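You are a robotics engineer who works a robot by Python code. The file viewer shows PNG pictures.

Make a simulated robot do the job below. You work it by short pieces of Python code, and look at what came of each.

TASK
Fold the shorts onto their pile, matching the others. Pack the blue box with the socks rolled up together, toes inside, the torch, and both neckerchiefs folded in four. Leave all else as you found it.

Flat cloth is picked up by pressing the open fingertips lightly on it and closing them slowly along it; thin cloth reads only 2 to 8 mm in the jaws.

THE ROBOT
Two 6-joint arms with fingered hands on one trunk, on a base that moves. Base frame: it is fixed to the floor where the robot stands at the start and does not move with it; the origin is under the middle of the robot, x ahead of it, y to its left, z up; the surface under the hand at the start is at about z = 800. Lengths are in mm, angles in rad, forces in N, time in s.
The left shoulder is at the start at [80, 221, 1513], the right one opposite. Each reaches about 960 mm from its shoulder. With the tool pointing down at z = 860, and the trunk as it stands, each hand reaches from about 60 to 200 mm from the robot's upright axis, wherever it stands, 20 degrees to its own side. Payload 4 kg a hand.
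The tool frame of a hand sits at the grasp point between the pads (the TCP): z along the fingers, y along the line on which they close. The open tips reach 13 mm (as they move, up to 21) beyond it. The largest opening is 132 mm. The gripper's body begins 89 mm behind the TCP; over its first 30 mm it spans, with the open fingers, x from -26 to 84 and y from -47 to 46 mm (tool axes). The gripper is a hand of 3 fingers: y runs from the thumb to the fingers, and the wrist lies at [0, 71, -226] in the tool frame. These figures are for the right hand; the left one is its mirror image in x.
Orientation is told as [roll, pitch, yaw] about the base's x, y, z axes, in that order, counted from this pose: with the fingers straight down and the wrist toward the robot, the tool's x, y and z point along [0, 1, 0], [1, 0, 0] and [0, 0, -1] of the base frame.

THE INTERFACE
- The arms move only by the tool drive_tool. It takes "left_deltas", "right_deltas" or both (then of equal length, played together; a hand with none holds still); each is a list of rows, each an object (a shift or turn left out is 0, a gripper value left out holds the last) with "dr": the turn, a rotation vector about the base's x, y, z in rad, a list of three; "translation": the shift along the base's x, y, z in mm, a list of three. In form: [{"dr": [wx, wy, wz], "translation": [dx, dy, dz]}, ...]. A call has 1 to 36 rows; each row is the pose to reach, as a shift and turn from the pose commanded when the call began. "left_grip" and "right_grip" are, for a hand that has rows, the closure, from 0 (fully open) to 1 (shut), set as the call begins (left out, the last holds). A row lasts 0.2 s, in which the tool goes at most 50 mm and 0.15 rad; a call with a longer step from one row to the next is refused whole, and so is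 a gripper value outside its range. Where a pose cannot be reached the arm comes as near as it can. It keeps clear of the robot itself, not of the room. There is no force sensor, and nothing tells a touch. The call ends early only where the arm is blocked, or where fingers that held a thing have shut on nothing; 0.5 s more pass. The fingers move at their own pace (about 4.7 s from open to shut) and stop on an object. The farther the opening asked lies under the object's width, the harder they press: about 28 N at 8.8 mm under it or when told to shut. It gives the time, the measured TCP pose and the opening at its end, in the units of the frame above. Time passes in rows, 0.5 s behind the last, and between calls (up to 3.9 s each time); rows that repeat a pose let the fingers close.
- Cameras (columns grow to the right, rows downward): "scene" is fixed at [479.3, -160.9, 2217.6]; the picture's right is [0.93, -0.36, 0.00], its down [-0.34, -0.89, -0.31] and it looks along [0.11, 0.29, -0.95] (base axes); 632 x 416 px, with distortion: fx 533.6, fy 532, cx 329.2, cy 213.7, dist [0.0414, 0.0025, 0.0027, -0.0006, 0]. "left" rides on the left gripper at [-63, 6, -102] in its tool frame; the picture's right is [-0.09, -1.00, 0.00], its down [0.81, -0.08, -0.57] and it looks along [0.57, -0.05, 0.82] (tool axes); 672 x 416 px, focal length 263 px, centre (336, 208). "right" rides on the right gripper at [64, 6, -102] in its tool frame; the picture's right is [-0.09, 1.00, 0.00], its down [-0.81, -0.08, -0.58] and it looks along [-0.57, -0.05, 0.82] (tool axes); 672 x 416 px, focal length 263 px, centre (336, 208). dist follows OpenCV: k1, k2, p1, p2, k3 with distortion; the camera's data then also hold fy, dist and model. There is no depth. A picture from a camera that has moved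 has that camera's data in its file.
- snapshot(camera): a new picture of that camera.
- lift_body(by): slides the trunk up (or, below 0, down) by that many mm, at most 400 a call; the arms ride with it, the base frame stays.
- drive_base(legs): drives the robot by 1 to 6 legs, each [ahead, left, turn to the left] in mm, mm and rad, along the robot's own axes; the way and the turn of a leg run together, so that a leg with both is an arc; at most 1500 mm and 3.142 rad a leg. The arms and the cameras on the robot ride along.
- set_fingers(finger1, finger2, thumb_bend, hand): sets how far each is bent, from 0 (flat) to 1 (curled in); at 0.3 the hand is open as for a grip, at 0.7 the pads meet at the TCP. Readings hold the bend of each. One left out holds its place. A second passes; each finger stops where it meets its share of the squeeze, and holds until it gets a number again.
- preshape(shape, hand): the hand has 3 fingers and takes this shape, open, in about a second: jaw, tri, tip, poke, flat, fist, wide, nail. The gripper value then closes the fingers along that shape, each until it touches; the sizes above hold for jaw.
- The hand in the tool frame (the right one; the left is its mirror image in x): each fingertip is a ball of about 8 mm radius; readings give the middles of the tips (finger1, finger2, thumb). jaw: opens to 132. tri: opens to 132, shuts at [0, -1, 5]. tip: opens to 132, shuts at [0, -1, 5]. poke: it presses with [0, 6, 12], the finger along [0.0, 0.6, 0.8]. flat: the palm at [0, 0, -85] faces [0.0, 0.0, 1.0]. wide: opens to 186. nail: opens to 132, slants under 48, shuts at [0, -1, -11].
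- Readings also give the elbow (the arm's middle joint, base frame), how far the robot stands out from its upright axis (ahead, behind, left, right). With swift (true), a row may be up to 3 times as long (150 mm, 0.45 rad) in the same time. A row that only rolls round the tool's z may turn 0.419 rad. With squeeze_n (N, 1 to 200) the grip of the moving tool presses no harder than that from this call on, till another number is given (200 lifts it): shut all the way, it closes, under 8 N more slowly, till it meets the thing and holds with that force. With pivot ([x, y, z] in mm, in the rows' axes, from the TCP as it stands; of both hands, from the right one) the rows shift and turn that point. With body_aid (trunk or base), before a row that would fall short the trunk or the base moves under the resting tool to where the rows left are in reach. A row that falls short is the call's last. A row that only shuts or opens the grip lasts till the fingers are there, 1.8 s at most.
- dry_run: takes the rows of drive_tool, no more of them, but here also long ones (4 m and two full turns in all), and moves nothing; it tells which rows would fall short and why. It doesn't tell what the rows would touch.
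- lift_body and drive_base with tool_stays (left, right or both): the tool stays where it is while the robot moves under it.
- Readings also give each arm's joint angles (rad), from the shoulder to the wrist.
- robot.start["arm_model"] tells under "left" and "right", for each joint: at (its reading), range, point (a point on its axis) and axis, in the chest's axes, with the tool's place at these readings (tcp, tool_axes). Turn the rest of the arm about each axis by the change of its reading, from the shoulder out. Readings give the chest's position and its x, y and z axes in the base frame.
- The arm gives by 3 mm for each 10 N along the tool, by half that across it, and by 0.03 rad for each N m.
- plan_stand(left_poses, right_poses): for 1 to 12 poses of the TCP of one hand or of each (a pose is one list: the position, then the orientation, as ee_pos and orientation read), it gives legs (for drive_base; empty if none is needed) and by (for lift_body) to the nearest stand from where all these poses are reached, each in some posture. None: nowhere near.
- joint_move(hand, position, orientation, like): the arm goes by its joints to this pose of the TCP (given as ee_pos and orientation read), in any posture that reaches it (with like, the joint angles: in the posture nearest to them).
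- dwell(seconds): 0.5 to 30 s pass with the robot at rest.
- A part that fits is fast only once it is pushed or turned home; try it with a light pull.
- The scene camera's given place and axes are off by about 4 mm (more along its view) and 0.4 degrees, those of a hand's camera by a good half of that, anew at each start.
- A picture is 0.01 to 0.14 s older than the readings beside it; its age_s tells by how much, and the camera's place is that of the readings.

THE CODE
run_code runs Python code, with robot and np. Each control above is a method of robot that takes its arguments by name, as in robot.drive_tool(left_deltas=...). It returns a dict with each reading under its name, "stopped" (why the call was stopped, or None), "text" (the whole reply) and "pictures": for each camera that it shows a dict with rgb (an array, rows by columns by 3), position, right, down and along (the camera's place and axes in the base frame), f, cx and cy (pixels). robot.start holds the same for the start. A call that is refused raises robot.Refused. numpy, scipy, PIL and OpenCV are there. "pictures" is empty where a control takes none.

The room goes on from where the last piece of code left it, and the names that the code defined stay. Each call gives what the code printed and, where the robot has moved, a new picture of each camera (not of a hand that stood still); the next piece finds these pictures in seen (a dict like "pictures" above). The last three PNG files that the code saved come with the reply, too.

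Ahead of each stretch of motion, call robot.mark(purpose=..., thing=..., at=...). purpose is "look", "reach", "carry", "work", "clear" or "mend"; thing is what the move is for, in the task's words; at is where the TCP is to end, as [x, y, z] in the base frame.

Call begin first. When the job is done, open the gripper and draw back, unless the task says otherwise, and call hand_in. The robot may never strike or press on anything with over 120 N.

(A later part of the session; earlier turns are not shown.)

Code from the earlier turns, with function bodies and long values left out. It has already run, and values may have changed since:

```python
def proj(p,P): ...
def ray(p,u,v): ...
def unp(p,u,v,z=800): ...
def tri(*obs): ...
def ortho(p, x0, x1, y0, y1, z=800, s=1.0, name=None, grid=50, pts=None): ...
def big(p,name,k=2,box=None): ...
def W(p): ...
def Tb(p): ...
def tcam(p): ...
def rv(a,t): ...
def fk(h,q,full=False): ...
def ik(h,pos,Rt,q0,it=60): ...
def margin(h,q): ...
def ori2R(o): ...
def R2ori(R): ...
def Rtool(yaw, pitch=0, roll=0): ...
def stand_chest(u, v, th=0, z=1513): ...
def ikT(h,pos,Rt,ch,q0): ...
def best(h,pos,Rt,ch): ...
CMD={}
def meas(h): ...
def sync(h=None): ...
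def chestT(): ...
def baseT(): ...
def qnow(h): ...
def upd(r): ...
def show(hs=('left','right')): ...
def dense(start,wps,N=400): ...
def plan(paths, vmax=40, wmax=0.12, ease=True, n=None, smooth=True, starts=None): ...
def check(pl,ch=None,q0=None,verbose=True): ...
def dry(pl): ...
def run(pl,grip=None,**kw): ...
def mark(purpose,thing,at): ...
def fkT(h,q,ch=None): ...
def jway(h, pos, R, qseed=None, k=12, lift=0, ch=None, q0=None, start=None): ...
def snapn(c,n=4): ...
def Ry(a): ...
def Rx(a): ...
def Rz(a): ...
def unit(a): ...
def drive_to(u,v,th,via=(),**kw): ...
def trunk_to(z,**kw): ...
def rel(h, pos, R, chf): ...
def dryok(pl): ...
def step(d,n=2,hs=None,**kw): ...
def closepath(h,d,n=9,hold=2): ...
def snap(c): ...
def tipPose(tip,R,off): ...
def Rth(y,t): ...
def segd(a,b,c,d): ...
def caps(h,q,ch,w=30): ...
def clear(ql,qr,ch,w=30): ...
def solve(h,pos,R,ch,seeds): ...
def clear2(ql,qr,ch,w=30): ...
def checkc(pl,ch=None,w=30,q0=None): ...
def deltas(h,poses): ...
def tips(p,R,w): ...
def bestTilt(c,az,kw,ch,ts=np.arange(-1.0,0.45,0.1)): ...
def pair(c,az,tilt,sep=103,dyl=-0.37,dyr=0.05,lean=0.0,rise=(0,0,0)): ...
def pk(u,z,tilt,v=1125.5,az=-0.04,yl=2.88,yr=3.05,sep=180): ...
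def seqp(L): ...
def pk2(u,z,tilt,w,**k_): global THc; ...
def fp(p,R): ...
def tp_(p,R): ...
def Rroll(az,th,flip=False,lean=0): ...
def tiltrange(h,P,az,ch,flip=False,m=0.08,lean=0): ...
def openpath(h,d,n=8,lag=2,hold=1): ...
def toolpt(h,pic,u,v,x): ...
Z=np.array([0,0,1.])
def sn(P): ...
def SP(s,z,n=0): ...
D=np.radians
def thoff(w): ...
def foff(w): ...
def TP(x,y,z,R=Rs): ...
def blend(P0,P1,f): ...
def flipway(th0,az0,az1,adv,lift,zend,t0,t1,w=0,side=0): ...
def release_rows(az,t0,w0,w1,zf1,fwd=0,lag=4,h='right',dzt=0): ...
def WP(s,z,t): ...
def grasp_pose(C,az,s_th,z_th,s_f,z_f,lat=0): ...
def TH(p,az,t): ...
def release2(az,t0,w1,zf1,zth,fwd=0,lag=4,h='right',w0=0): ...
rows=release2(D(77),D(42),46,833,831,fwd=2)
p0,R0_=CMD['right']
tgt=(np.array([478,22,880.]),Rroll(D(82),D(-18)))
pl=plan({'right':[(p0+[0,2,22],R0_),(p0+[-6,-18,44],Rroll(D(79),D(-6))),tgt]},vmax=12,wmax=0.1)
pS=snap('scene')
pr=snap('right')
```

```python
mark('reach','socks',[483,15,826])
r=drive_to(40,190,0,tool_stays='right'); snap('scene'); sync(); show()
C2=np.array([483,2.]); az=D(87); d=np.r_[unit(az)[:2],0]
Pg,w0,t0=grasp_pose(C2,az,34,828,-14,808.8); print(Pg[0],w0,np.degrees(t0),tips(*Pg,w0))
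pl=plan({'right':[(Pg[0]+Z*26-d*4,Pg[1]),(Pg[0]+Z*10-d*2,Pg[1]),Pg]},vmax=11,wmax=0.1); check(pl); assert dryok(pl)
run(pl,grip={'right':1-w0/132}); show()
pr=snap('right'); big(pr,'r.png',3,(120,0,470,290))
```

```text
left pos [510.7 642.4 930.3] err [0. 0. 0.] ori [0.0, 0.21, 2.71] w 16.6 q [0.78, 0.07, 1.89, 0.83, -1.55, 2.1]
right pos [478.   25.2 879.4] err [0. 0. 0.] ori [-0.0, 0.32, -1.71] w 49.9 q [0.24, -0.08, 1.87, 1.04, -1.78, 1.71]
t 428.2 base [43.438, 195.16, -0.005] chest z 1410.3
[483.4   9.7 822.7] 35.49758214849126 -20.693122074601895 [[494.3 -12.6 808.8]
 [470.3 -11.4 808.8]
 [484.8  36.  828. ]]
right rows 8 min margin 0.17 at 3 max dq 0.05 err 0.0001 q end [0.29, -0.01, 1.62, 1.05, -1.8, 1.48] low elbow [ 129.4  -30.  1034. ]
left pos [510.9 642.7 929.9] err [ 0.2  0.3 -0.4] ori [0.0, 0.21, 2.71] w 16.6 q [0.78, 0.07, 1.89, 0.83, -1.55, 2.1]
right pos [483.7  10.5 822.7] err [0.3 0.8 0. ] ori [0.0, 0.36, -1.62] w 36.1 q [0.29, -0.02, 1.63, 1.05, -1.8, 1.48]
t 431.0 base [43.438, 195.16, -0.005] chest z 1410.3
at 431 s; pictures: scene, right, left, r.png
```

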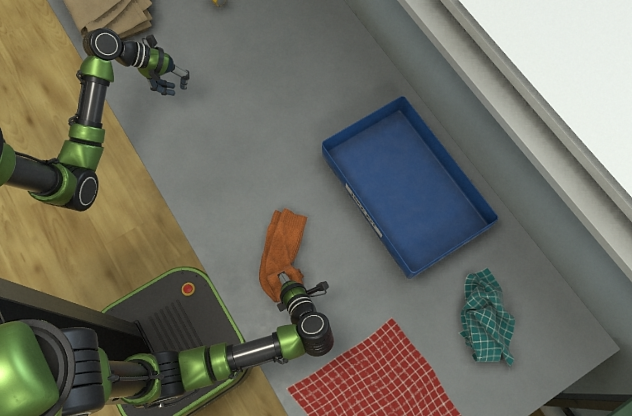

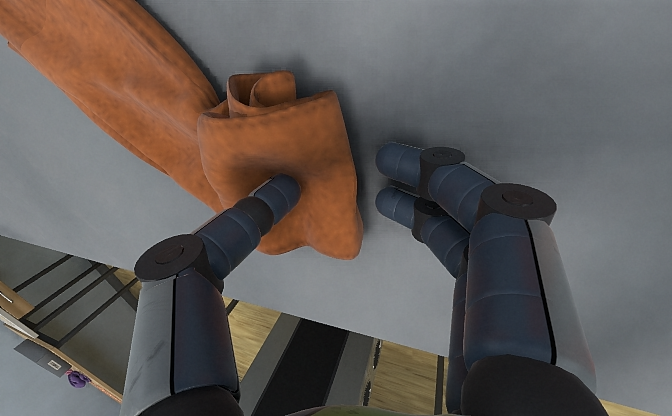

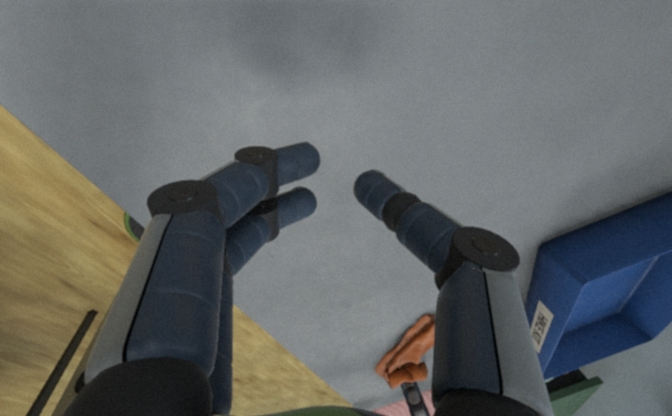

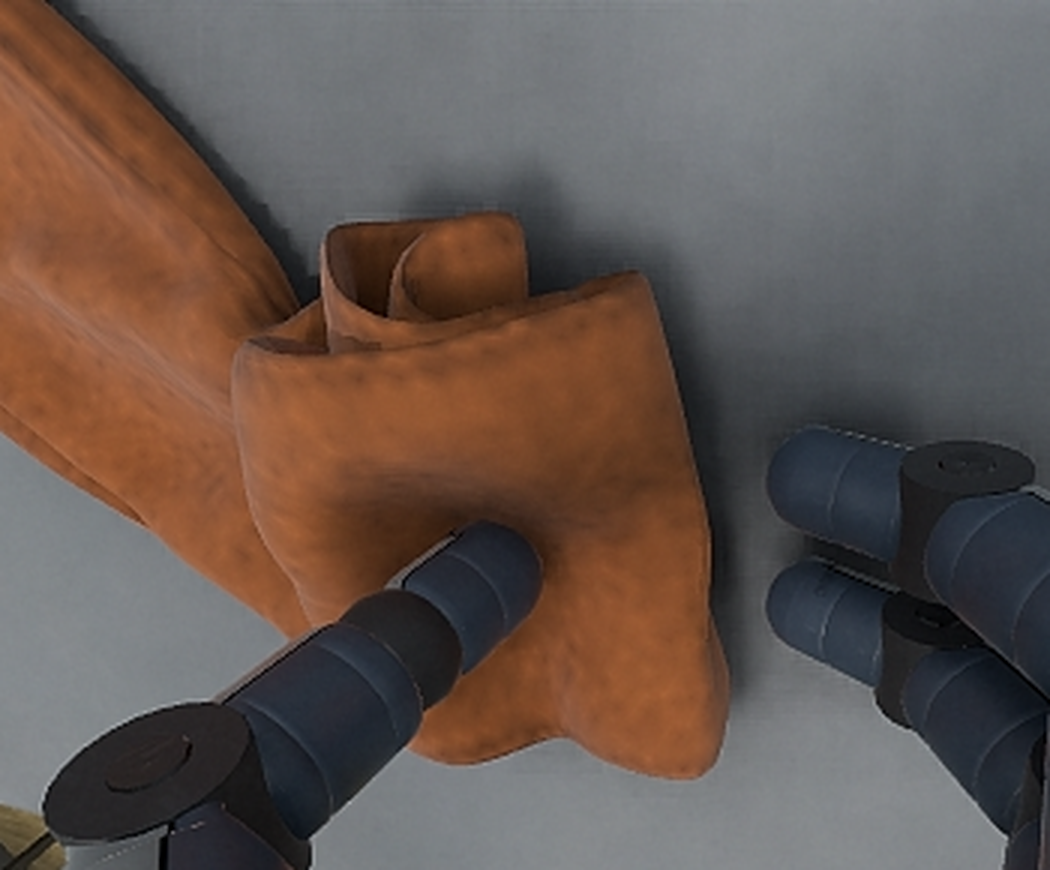

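```python
Pg2,w1,t1=grasp_pose(C2,az,35,825.5,-14,808.8); thp=tips(*Pg2,w1)[2]
Pe=tipPose(thp,Pg2[1],thoff(4))
rows=[Pg2]+[(Pg2[0]+(Pe[0]-Pg2[0])*min(1,(i+1)/6),Pg2[1]) for i in range(9)]
run({'right':rows},grip={'right':1}); show()
big(snap('right'),'r0.png',3,(120,0,470,290))
th0=tips(*CMD['right'],0)[2]
wp=[TH(th0+[0,5,15],84,-8),TH([488,60,860],72,8),TH([495,78,862],60,22)]
pl=plan({'right':wp},vmax=8,wmax=0.09); check(pl); assert dryok(pl)
mark('work','socks',wp[-1][0])
run(pl); show()
pS=snap('scene'); pr=snap('right'); ortho(pS,380,660,-80,260,z=815,s=3,name='o.png'); big(pr,'r.png',3,(120,20,470,290))
```

```text
left pos [510.9 642.8 929.9] err [ 0.2  0.4 -0.4] ori [0.0, 0.21, 2.71] w 16.6 q [0.78, 0.07, 1.89, 0.83, -1.55, 2.1]
right pos [484.8  26.7 826.6] err [0.5 1.3 0.3] ori [-0.0, 0.31, -1.62] w 0.0 q [0.23, -0.04, 1.68, 1.02, -1.76, 1.53]
t 433.5 base [43.438, 195.16, -0.005] chest z 1410.2
right rows 12 min margin 0.26 at 0 max dq 0.10 err 0.0000 q end [-0.29, 0.07, 1.8, 0.22, -1.64, 2.42] low elbow [ 130.1  -26.6 1034. ]
left pos [510.9 643.1 929.8] err [ 0.1  0.7 -0.5] ori [0.0, 0.21, 2.71] w 16.6 q [0.78, 0.07, 1.9, 0.83, -1.55, 2.1]
right pos [492.2  74.1 869.6] err [0.5 1.7 0.4] ori [-0.0, -0.38, -2.09] w 0.0 q [-0.3, 0.06, 1.82, 0.22, -1.64, 2.43]
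t 436.7 base [43.438, 195.16, -0.005] chest z 1410.3
at 437 s; pictures: scene, right, r0.png, o.png, r.png
```

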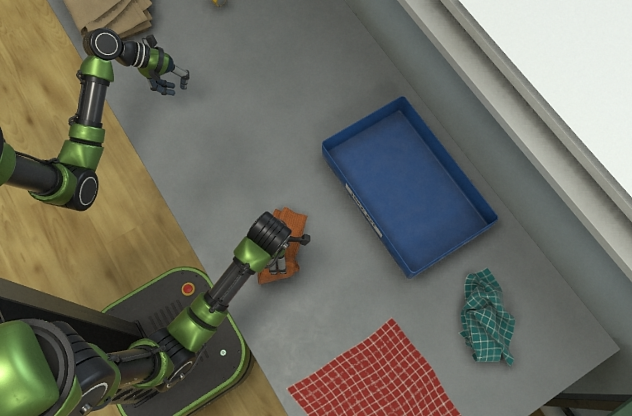

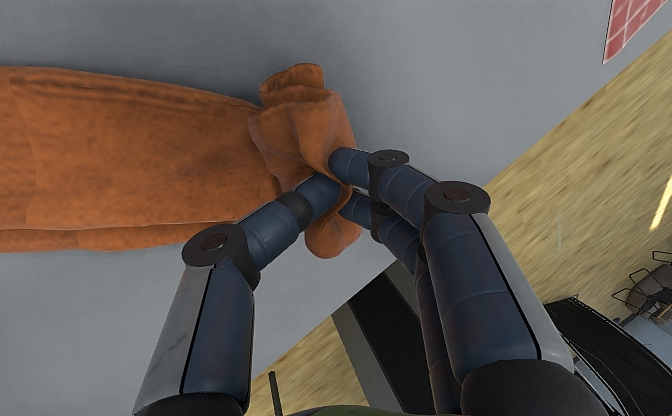

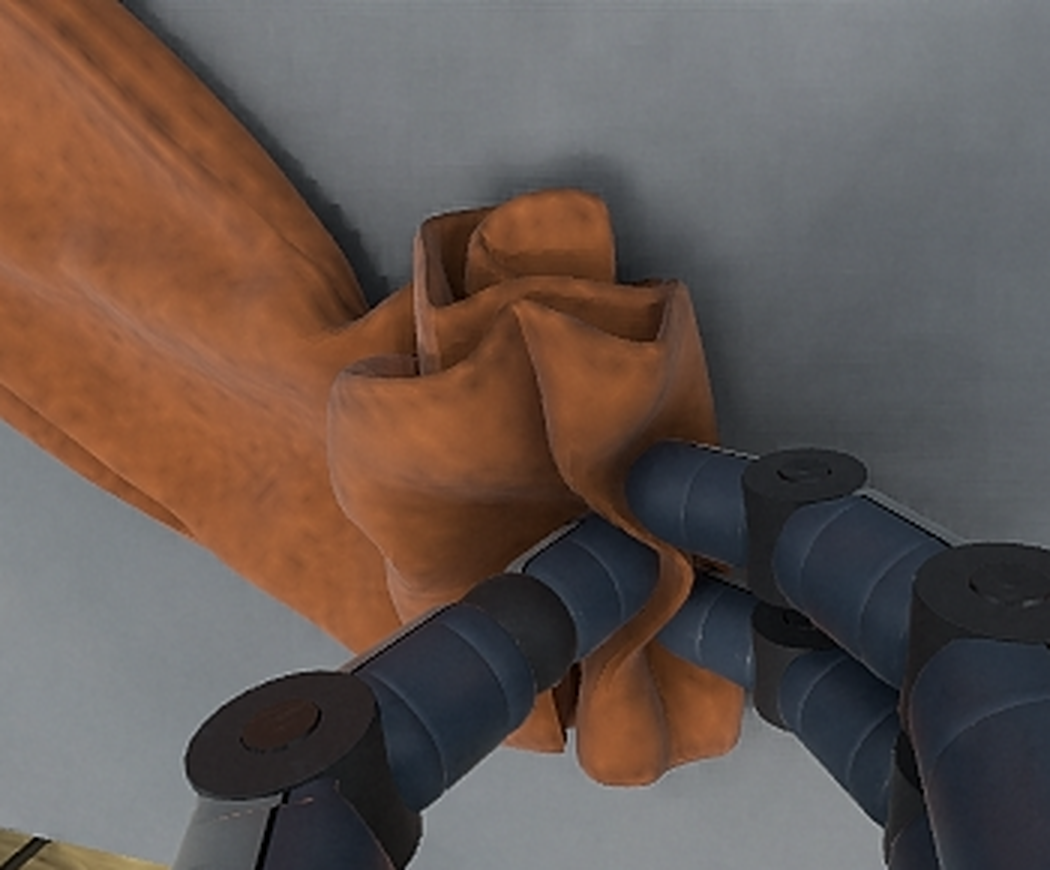

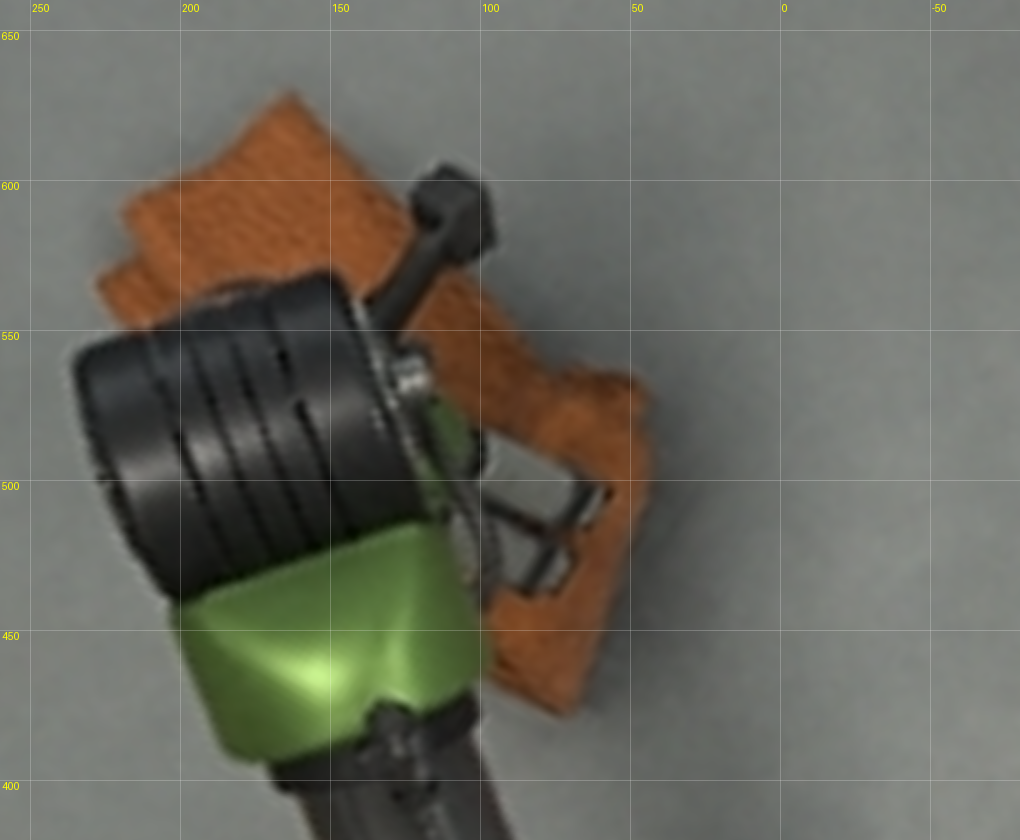

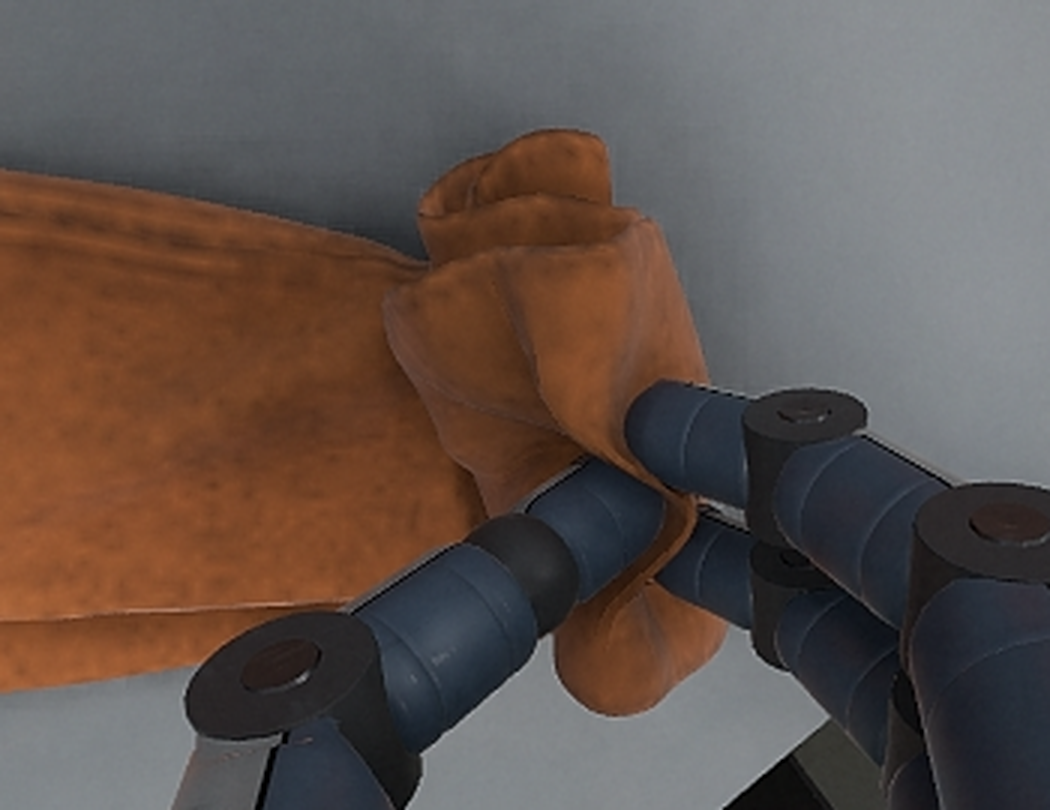

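```python
wp=[TH([508,98,858],54,33),TH([524,118,843],50,43)]
pl=plan({'right':wp},vmax=7,wmax=0.08); check(pl); assert dryok(pl)
mark('work','socks',wp[-1][0])
run(pl); show()
pS=snap('scene'); pr=snap('right'); ortho(pS,380,660,-80,260,z=815,s=3,name='o.png'); big(pr,'r.png',3,(120,20,470,290)); big(snap('left'),'l.png',8,(360,290,470,416))
```

```text
right rows 10 min margin 0.30 at 9 max dq 0.07 err 0.0000 q end [-0.44, 0.38, 1.26, -0.02, -1.69, 2.7] low elbow [ 182.3   -5.4 1040.4]
left pos [510.8 643.2 929.7] err [ 0.1  0.8 -0.6] ori [0.0, 0.21, 2.71] w 16.6 q [0.78, 0.07, 1.9, 0.83, -1.55, 2.1]
right pos [522.2 117.1 852.1] err [0.4 1.7 0. ] ori [0.0, -0.75, -2.27] w 0.0 q [-0.44, 0.37, 1.28, -0.02, -1.7, 2.71]
t 439.3 base [43.438, 195.16, -0.005] chest z 1410.3
at 440 s; pictures: scene, right, o.png, r.png, l.png
```

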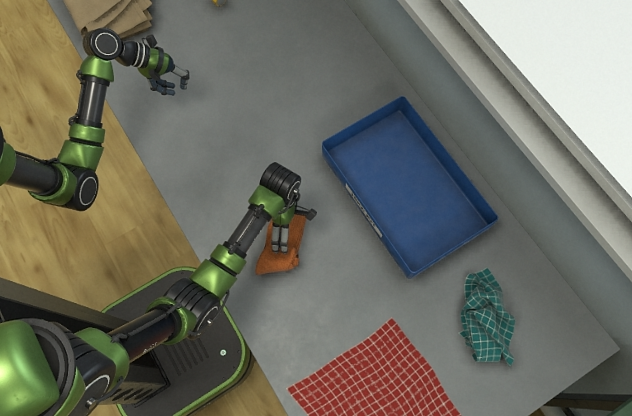

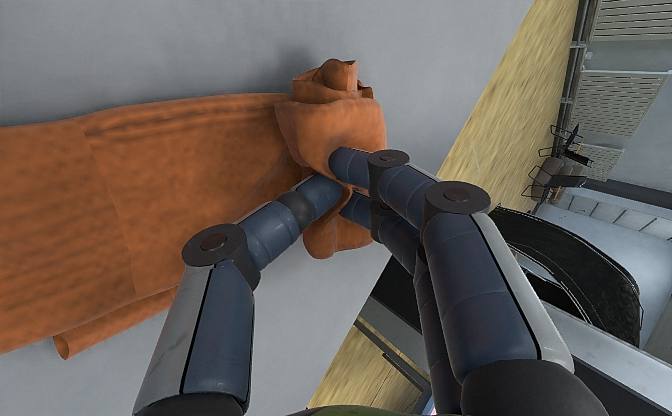

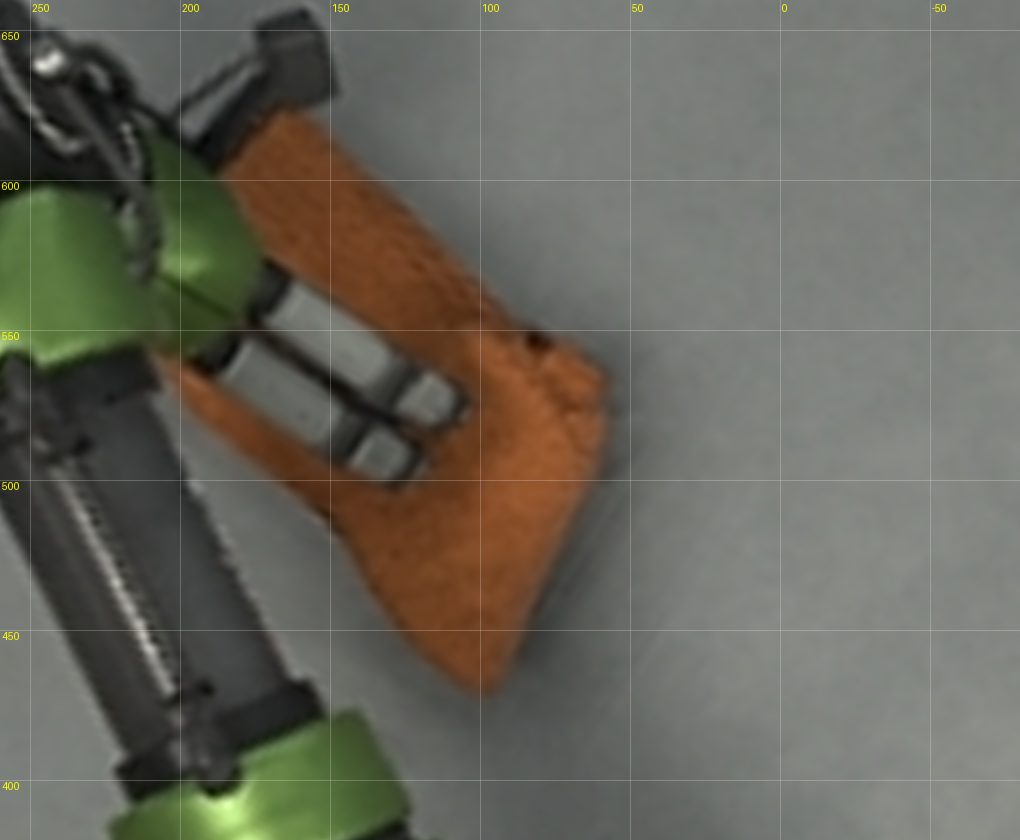

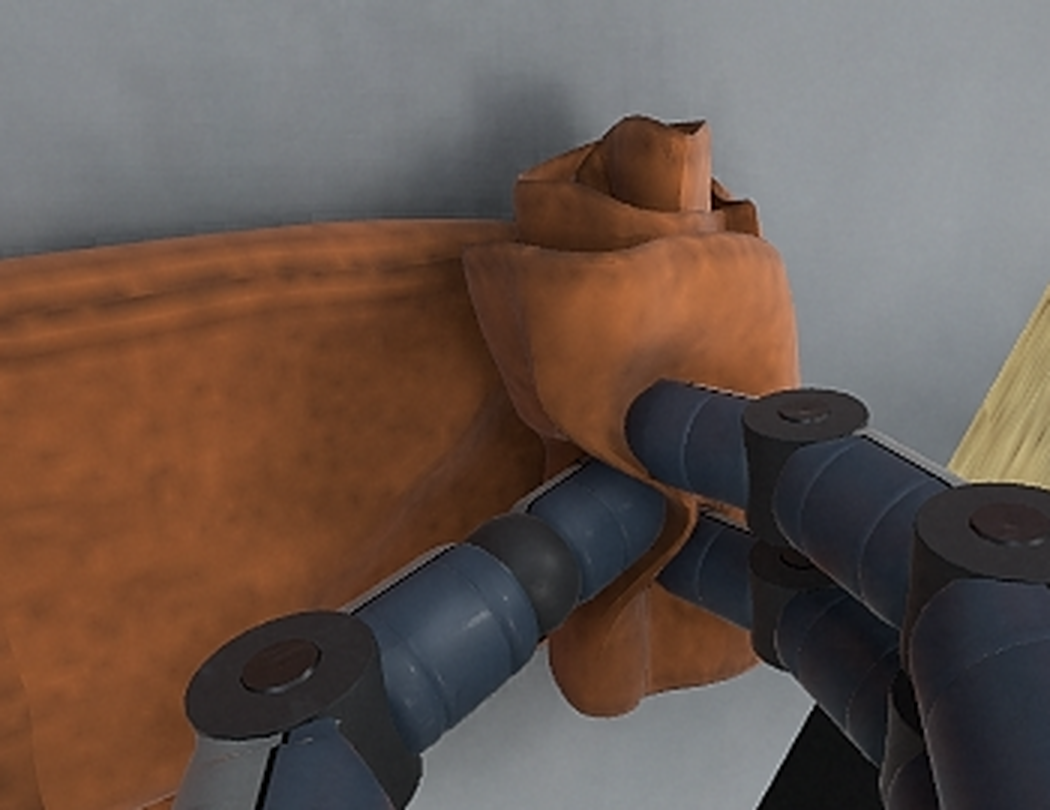

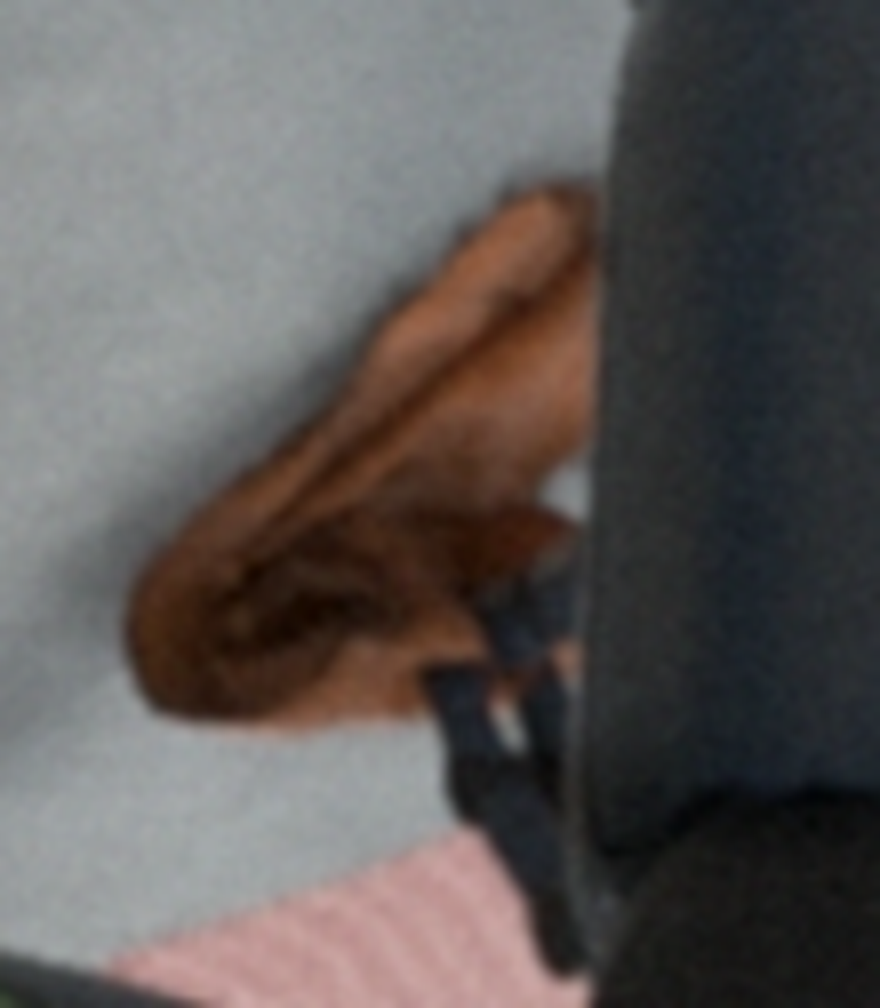

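```python
wp=[TH([533,127,836],49,45),TH([540,134,829],48,45)]
pl=plan({'right':wp},vmax=6,wmax=0.08); check(pl); assert dryok(pl)
mark('work','socks',wp[-1][0])
run(pl); show()
big(snap('right'),'r0.png',3,(120,20,470,290))
rows=release2(D(48),D(45),42,833,830,fwd=0)
check({'right':rows})
run({'right':rows},grip={'right':1-42/132}); show()
pS=snap('scene'); pr=snap('right'); ortho(pS,380,680,-30,280,z=815,s=3,name='o.png'); big(pr,'r.png',3,(190,20,540,290))
```

```text
right rows 7 min margin 0.25 at 6 max dq 0.04 err 0.0001 q end [-0.45, 0.49, 1.05, -0.03, -1.62, 2.75] low elbow [ 278.1   49.9 1078.9]
left pos [510.9 643.2 929.7] err [ 0.2  0.8 -0.6] ori [0.0, 0.21, 2.71] w 16.6 q [0.78, 0.07, 1.9, 0.83, -1.55, 2.1]
right pos [538.  133.5 838. ] err [ 0.1  1.8 -0.2] ori [0.0, -0.79, -2.3] w 0.0 q [-0.46, 0.48, 1.07, -0.04, -1.63, 2.76]
t 445.9 base [43.438, 195.16, -0.005] chest z 1410.3
right rows 13 min margin 0.26 at 0 max dq 0.12 err 0.0002 q end [-0.32, 0.1, 1.65, 0.32, -1.21, 2.59] low elbow [ 186.9   -2.6 1041.3]
left pos [510.9 643.1 929.7] err [ 0.1  0.7 -0.6] ori [0.0, 0.21, 2.71] w 16.6 q [0.78, 0.07, 1.89, 0.83, -1.55, 2.1]
right pos [551.4 148.  836. ] err [ 0.3  1.6 -0.3] ori [0.0, -0.07, -2.3] w 42.6 q [-0.33, 0.09, 1.67, 0.31, -1.21, 2.6]
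t 449.1 base [43.438, 195.16, -0.005] chest z 1410.3
at 449 s; pictures: scene, right, r0.png, o.png, r.png
```

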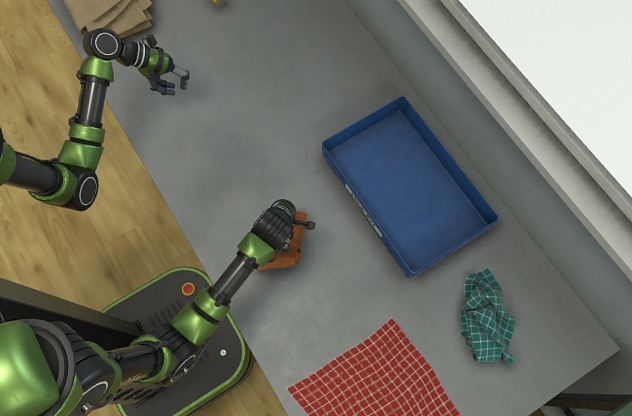

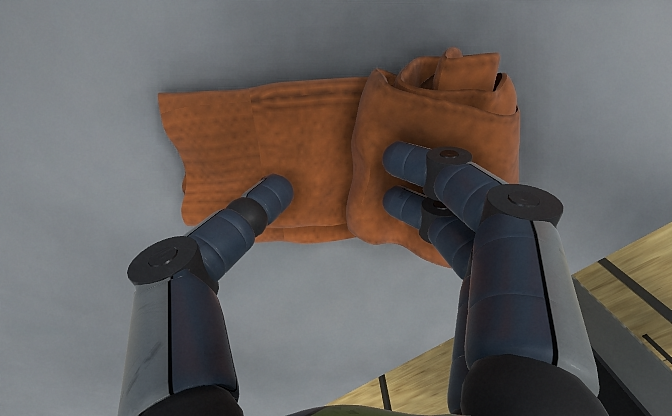

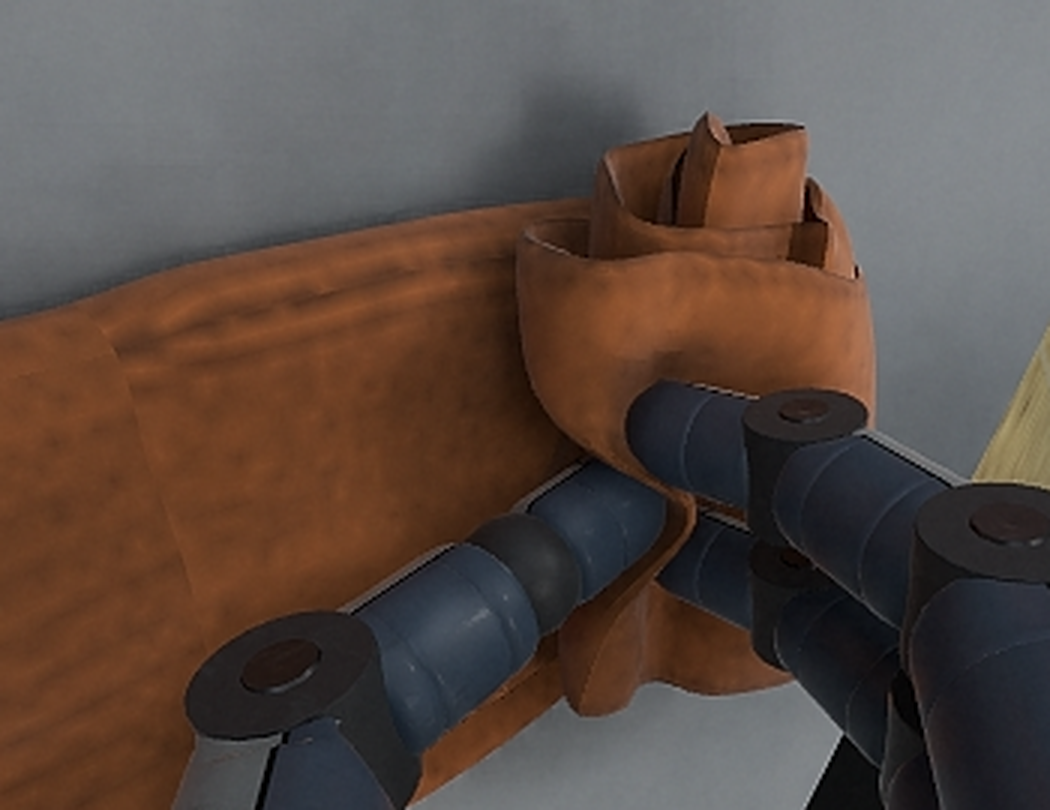

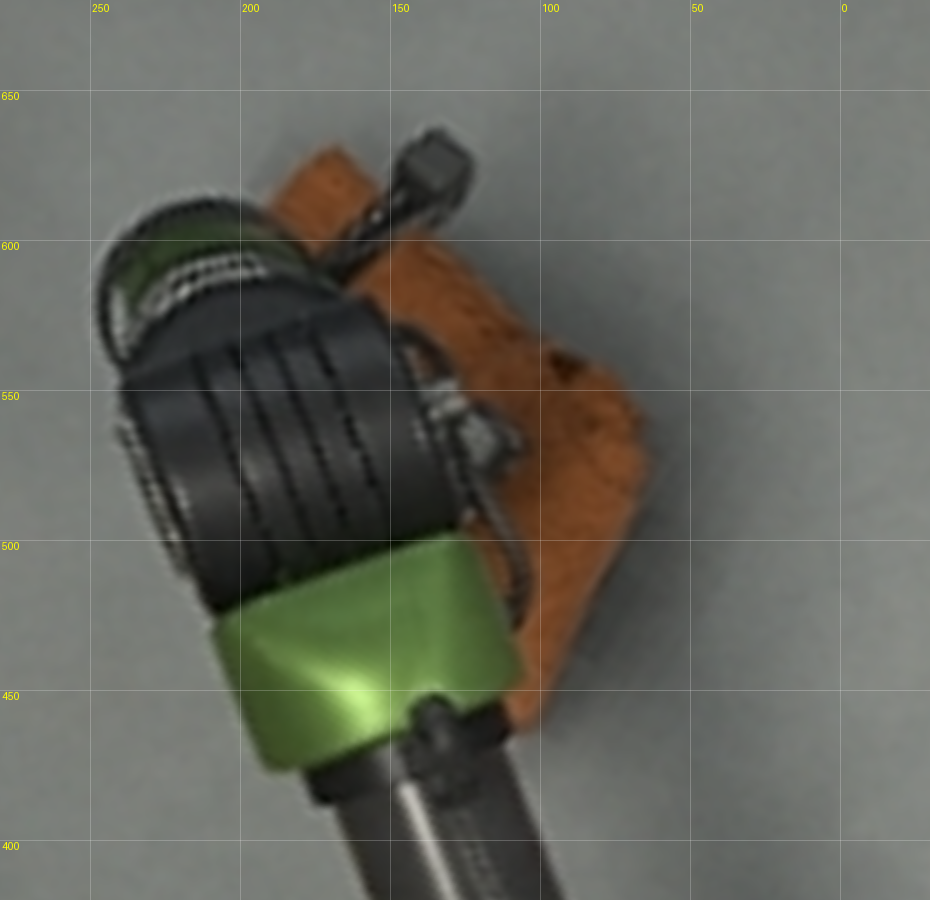

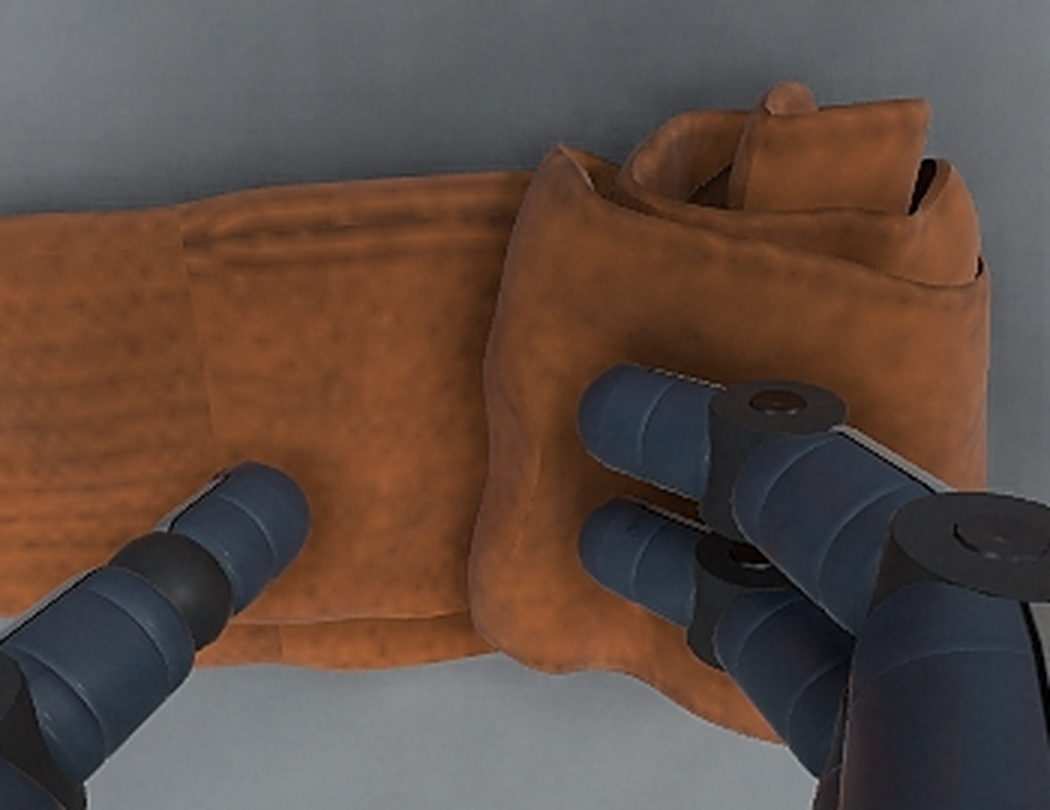

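```python
p0,R0_=CMD['right']
tgt=(np.array([500,90,888.]),Rroll(D(56),D(-22)))
pl=plan({'right':[(p0+[2,3,24],R0_),(p0+[-18,-20,52],Rroll(D(51),D(-8))),tgt]},vmax=13,wmax=0.1); check(pl); assert dryok(pl)
mark('reach','socks',tgt[0])
run(pl,grip={'right':1-48/132}); show()
pS=snap('scene'); pr=snap('right'); ortho(pS,380,680,-30,280,z=815,s=3,name='o.png'); big(pr,'r.png',3,(130,0,480,270)); ortho(pr,410,620,20,230,z=825,s=4.2,name='o2.png',grid=25)
```

```text
right rows 11 min margin 0.39 at 1 max dq 0.10 err 0.0002 q end [0.02, -0.21, 1.99, 0.93, -1.2, 2.05] low elbow [ 124.4  -24.5 1034. ]
left pos [510.8 642.9 929.9] err [ 0.1  0.5 -0.4] ori [0.0, 0.21, 2.71] w 16.6 q [0.78, 0.08, 1.89, 0.83, -1.55, 2.1]
right pos [500.4  91.4 887.9] err [ 0.4  1.4 -0.1] ori [0.0, 0.39, -2.16] w 47.7 q [0.02, -0.22, 2.0, 0.93, -1.2, 2.05]
t 451.7 base [43.438, 195.16, -0.005] chest z 1410.3
at 452 s; pictures: scene, right, o.png, r.png, o2.png
```

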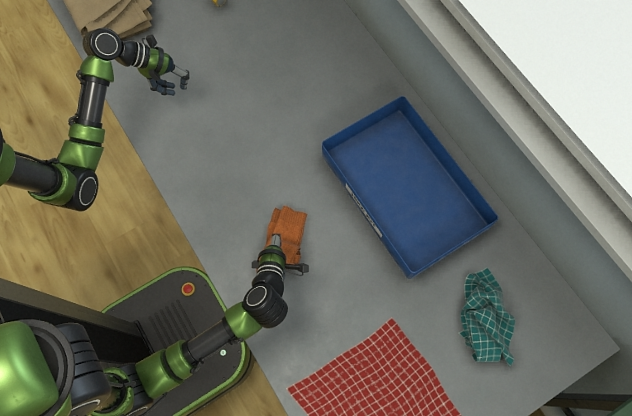

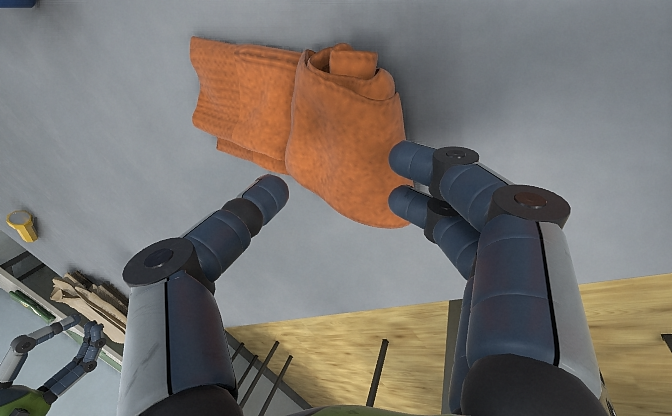

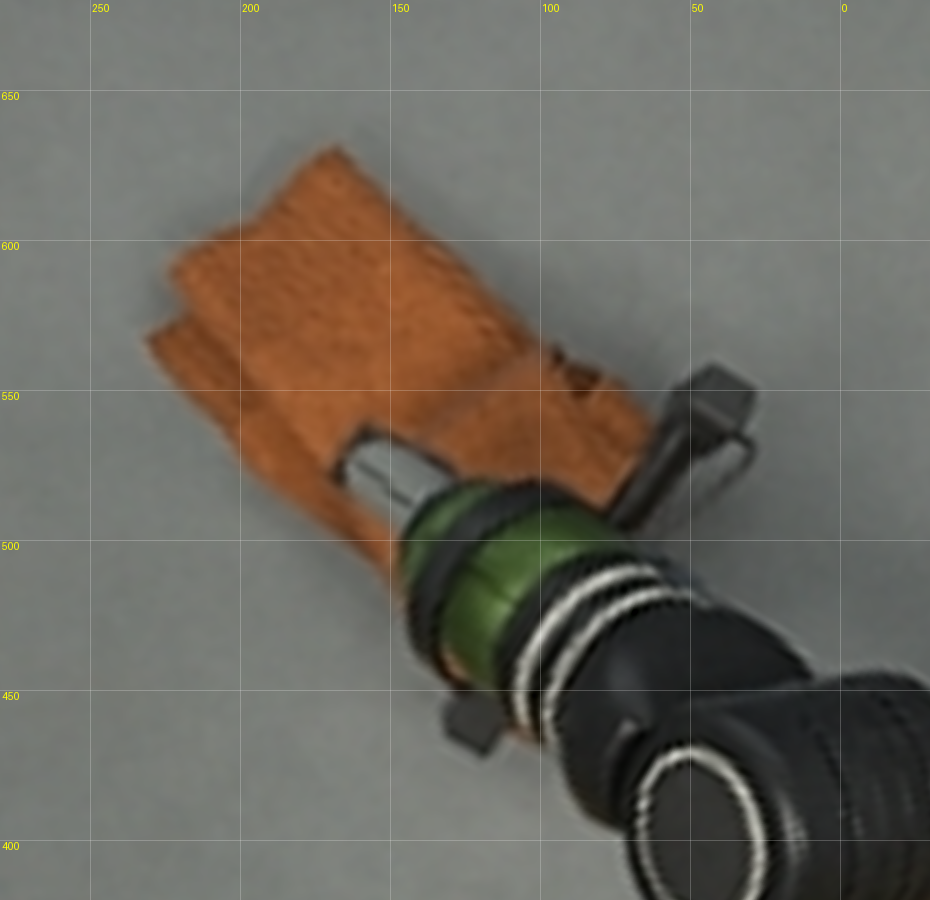

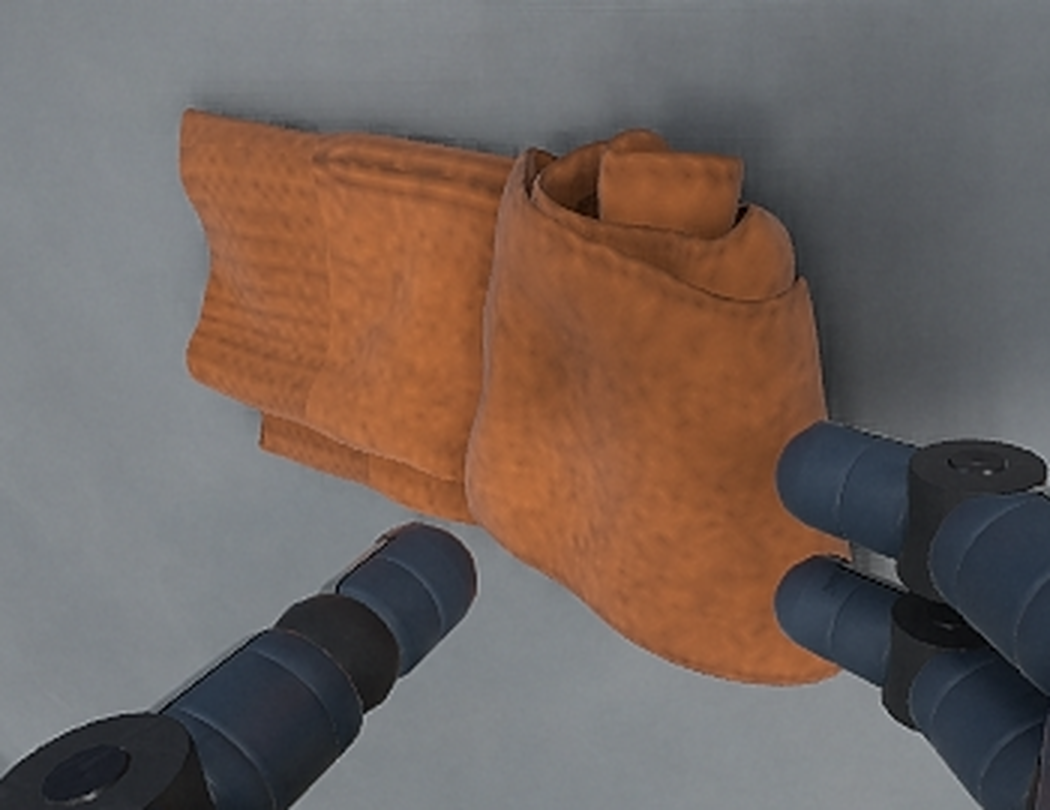

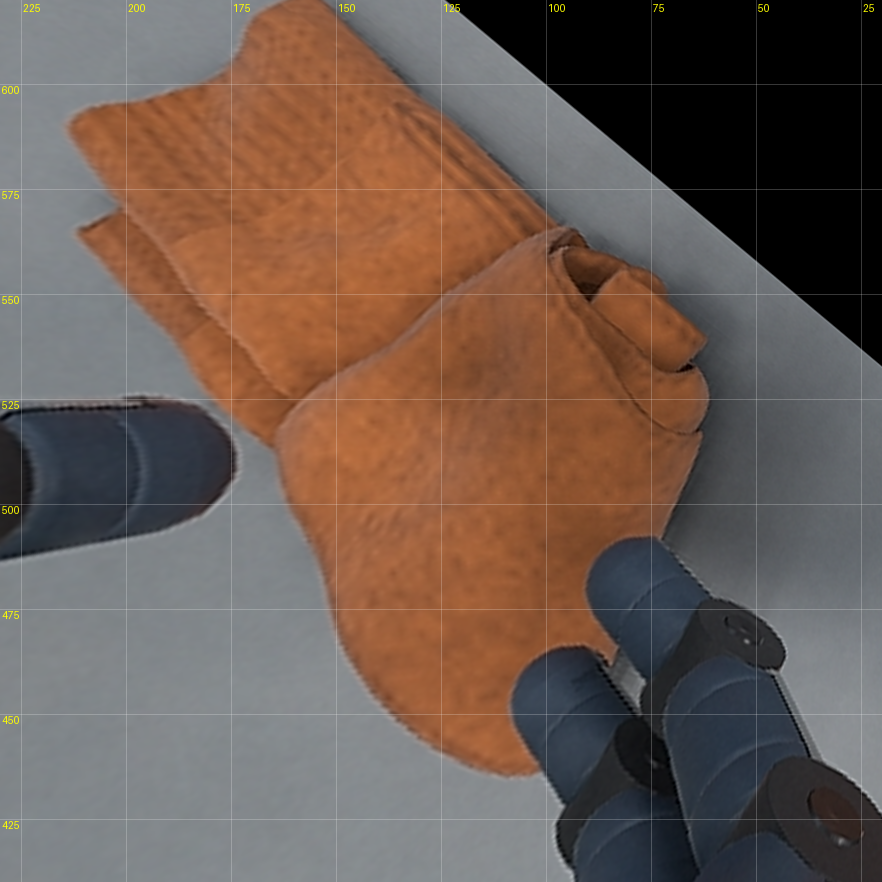

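```python
C3=np.array([488,78.]); az=D(58); d=np.r_[unit(az)[:2],0]
Pg,w0,t0=grasp_pose(C3,az,38,829,-14,808.8); print(Pg[0],w0,np.degrees(t0),tips(*Pg,w0))
pl=plan({'right':[(Pg[0]+Z*28-d*4,Pg[1]),(Pg[0]+Z*10-d*2,Pg[1]),Pg]},vmax=11,wmax=0.1); check(pl); assert dryok(pl)
mark('reach','socks',Pg[0])
run(pl,grip={'right':1-w0/132}); show()
big(snap('right'),'r0.png',3,(120,0,470,290))
rows=[]
for i in range(10):
    w=max(2,w0-5.6*(i+1)); dist=w+16.2; zf=max(808.8,828.5-dist*np.sin(D(40)))
    t=-np.arcsin((828.5-zf)/dist)+1/dist
    rows.append(tipPose(np.r_[C3,0]+d*38+Z*828.5,Rroll(az,t),thoff(w)))
print([round(np.degrees(np.arcsin(R[2,1]))) for p,R in rows]); check({'right':rows})
run({'right':rows},grip={'right':1}); show()
pr=snap('right'); big(pr,'r.png',3,(120,0,470,290))
```

```text
[493.2  86.3 823.2] 39.58566124014308 -20.20216363139078 [[490.8  59.8 808.8]
 [470.4  72.5 808.8]
 [508.1 110.2 829. ]]
right rows 8 min margin 0.58 at 0 max dq 0.03 err 0.0002 q end [0.03, -0.21, 1.82, 0.97, -1.14, 1.88] low elbow [  73.7  -24.8 1036.1]
left pos [510.8 642.9 929.8] err [ 0.1  0.5 -0.5] ori [0.0, 0.21, 2.71] w 16.6 q [0.78, 0.08, 1.89, 0.83, -1.55, 2.1]
right pos [493.5  87.  823.4] err [0.3 0.7 0.2] ori [0.0, 0.36, -2.13] w 39.0 q [0.03, -0.22, 1.83, 0.98, -1.14, 1.88]
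t 453.9 base [43.438, 195.16, -0.005] chest z 1410.3
[-22, -25, -29, -34, -38, -37, -37, -37, -37, -37]
right rows 10 min margin 0.76 at 0 max dq 0.13 err 0.0000 q end [0.12, -0.23, 1.7, 1.37, -1.12, 1.57] low elbow [  72.7  -24.3 1036.2]
left pos [510.8 643.  929.8] err [ 0.1  0.6 -0.5] ori [0.0, 0.21, 2.71] w 16.6 q [0.78, 0.08, 1.89, 0.83, -1.55, 2.1]
right pos [503.2 102.8 826.2] err [0.5 1.3 0.1] ori [-0.0, 0.64, -2.13] w 1.4 q [0.12, -0.24, 1.71, 1.37, -1.13, 1.57]
t 456.2 base [43.438, 195.16, -0.005] chest z 1410.3
at 456 s; pictures: scene, right, r0.png, r.png
```

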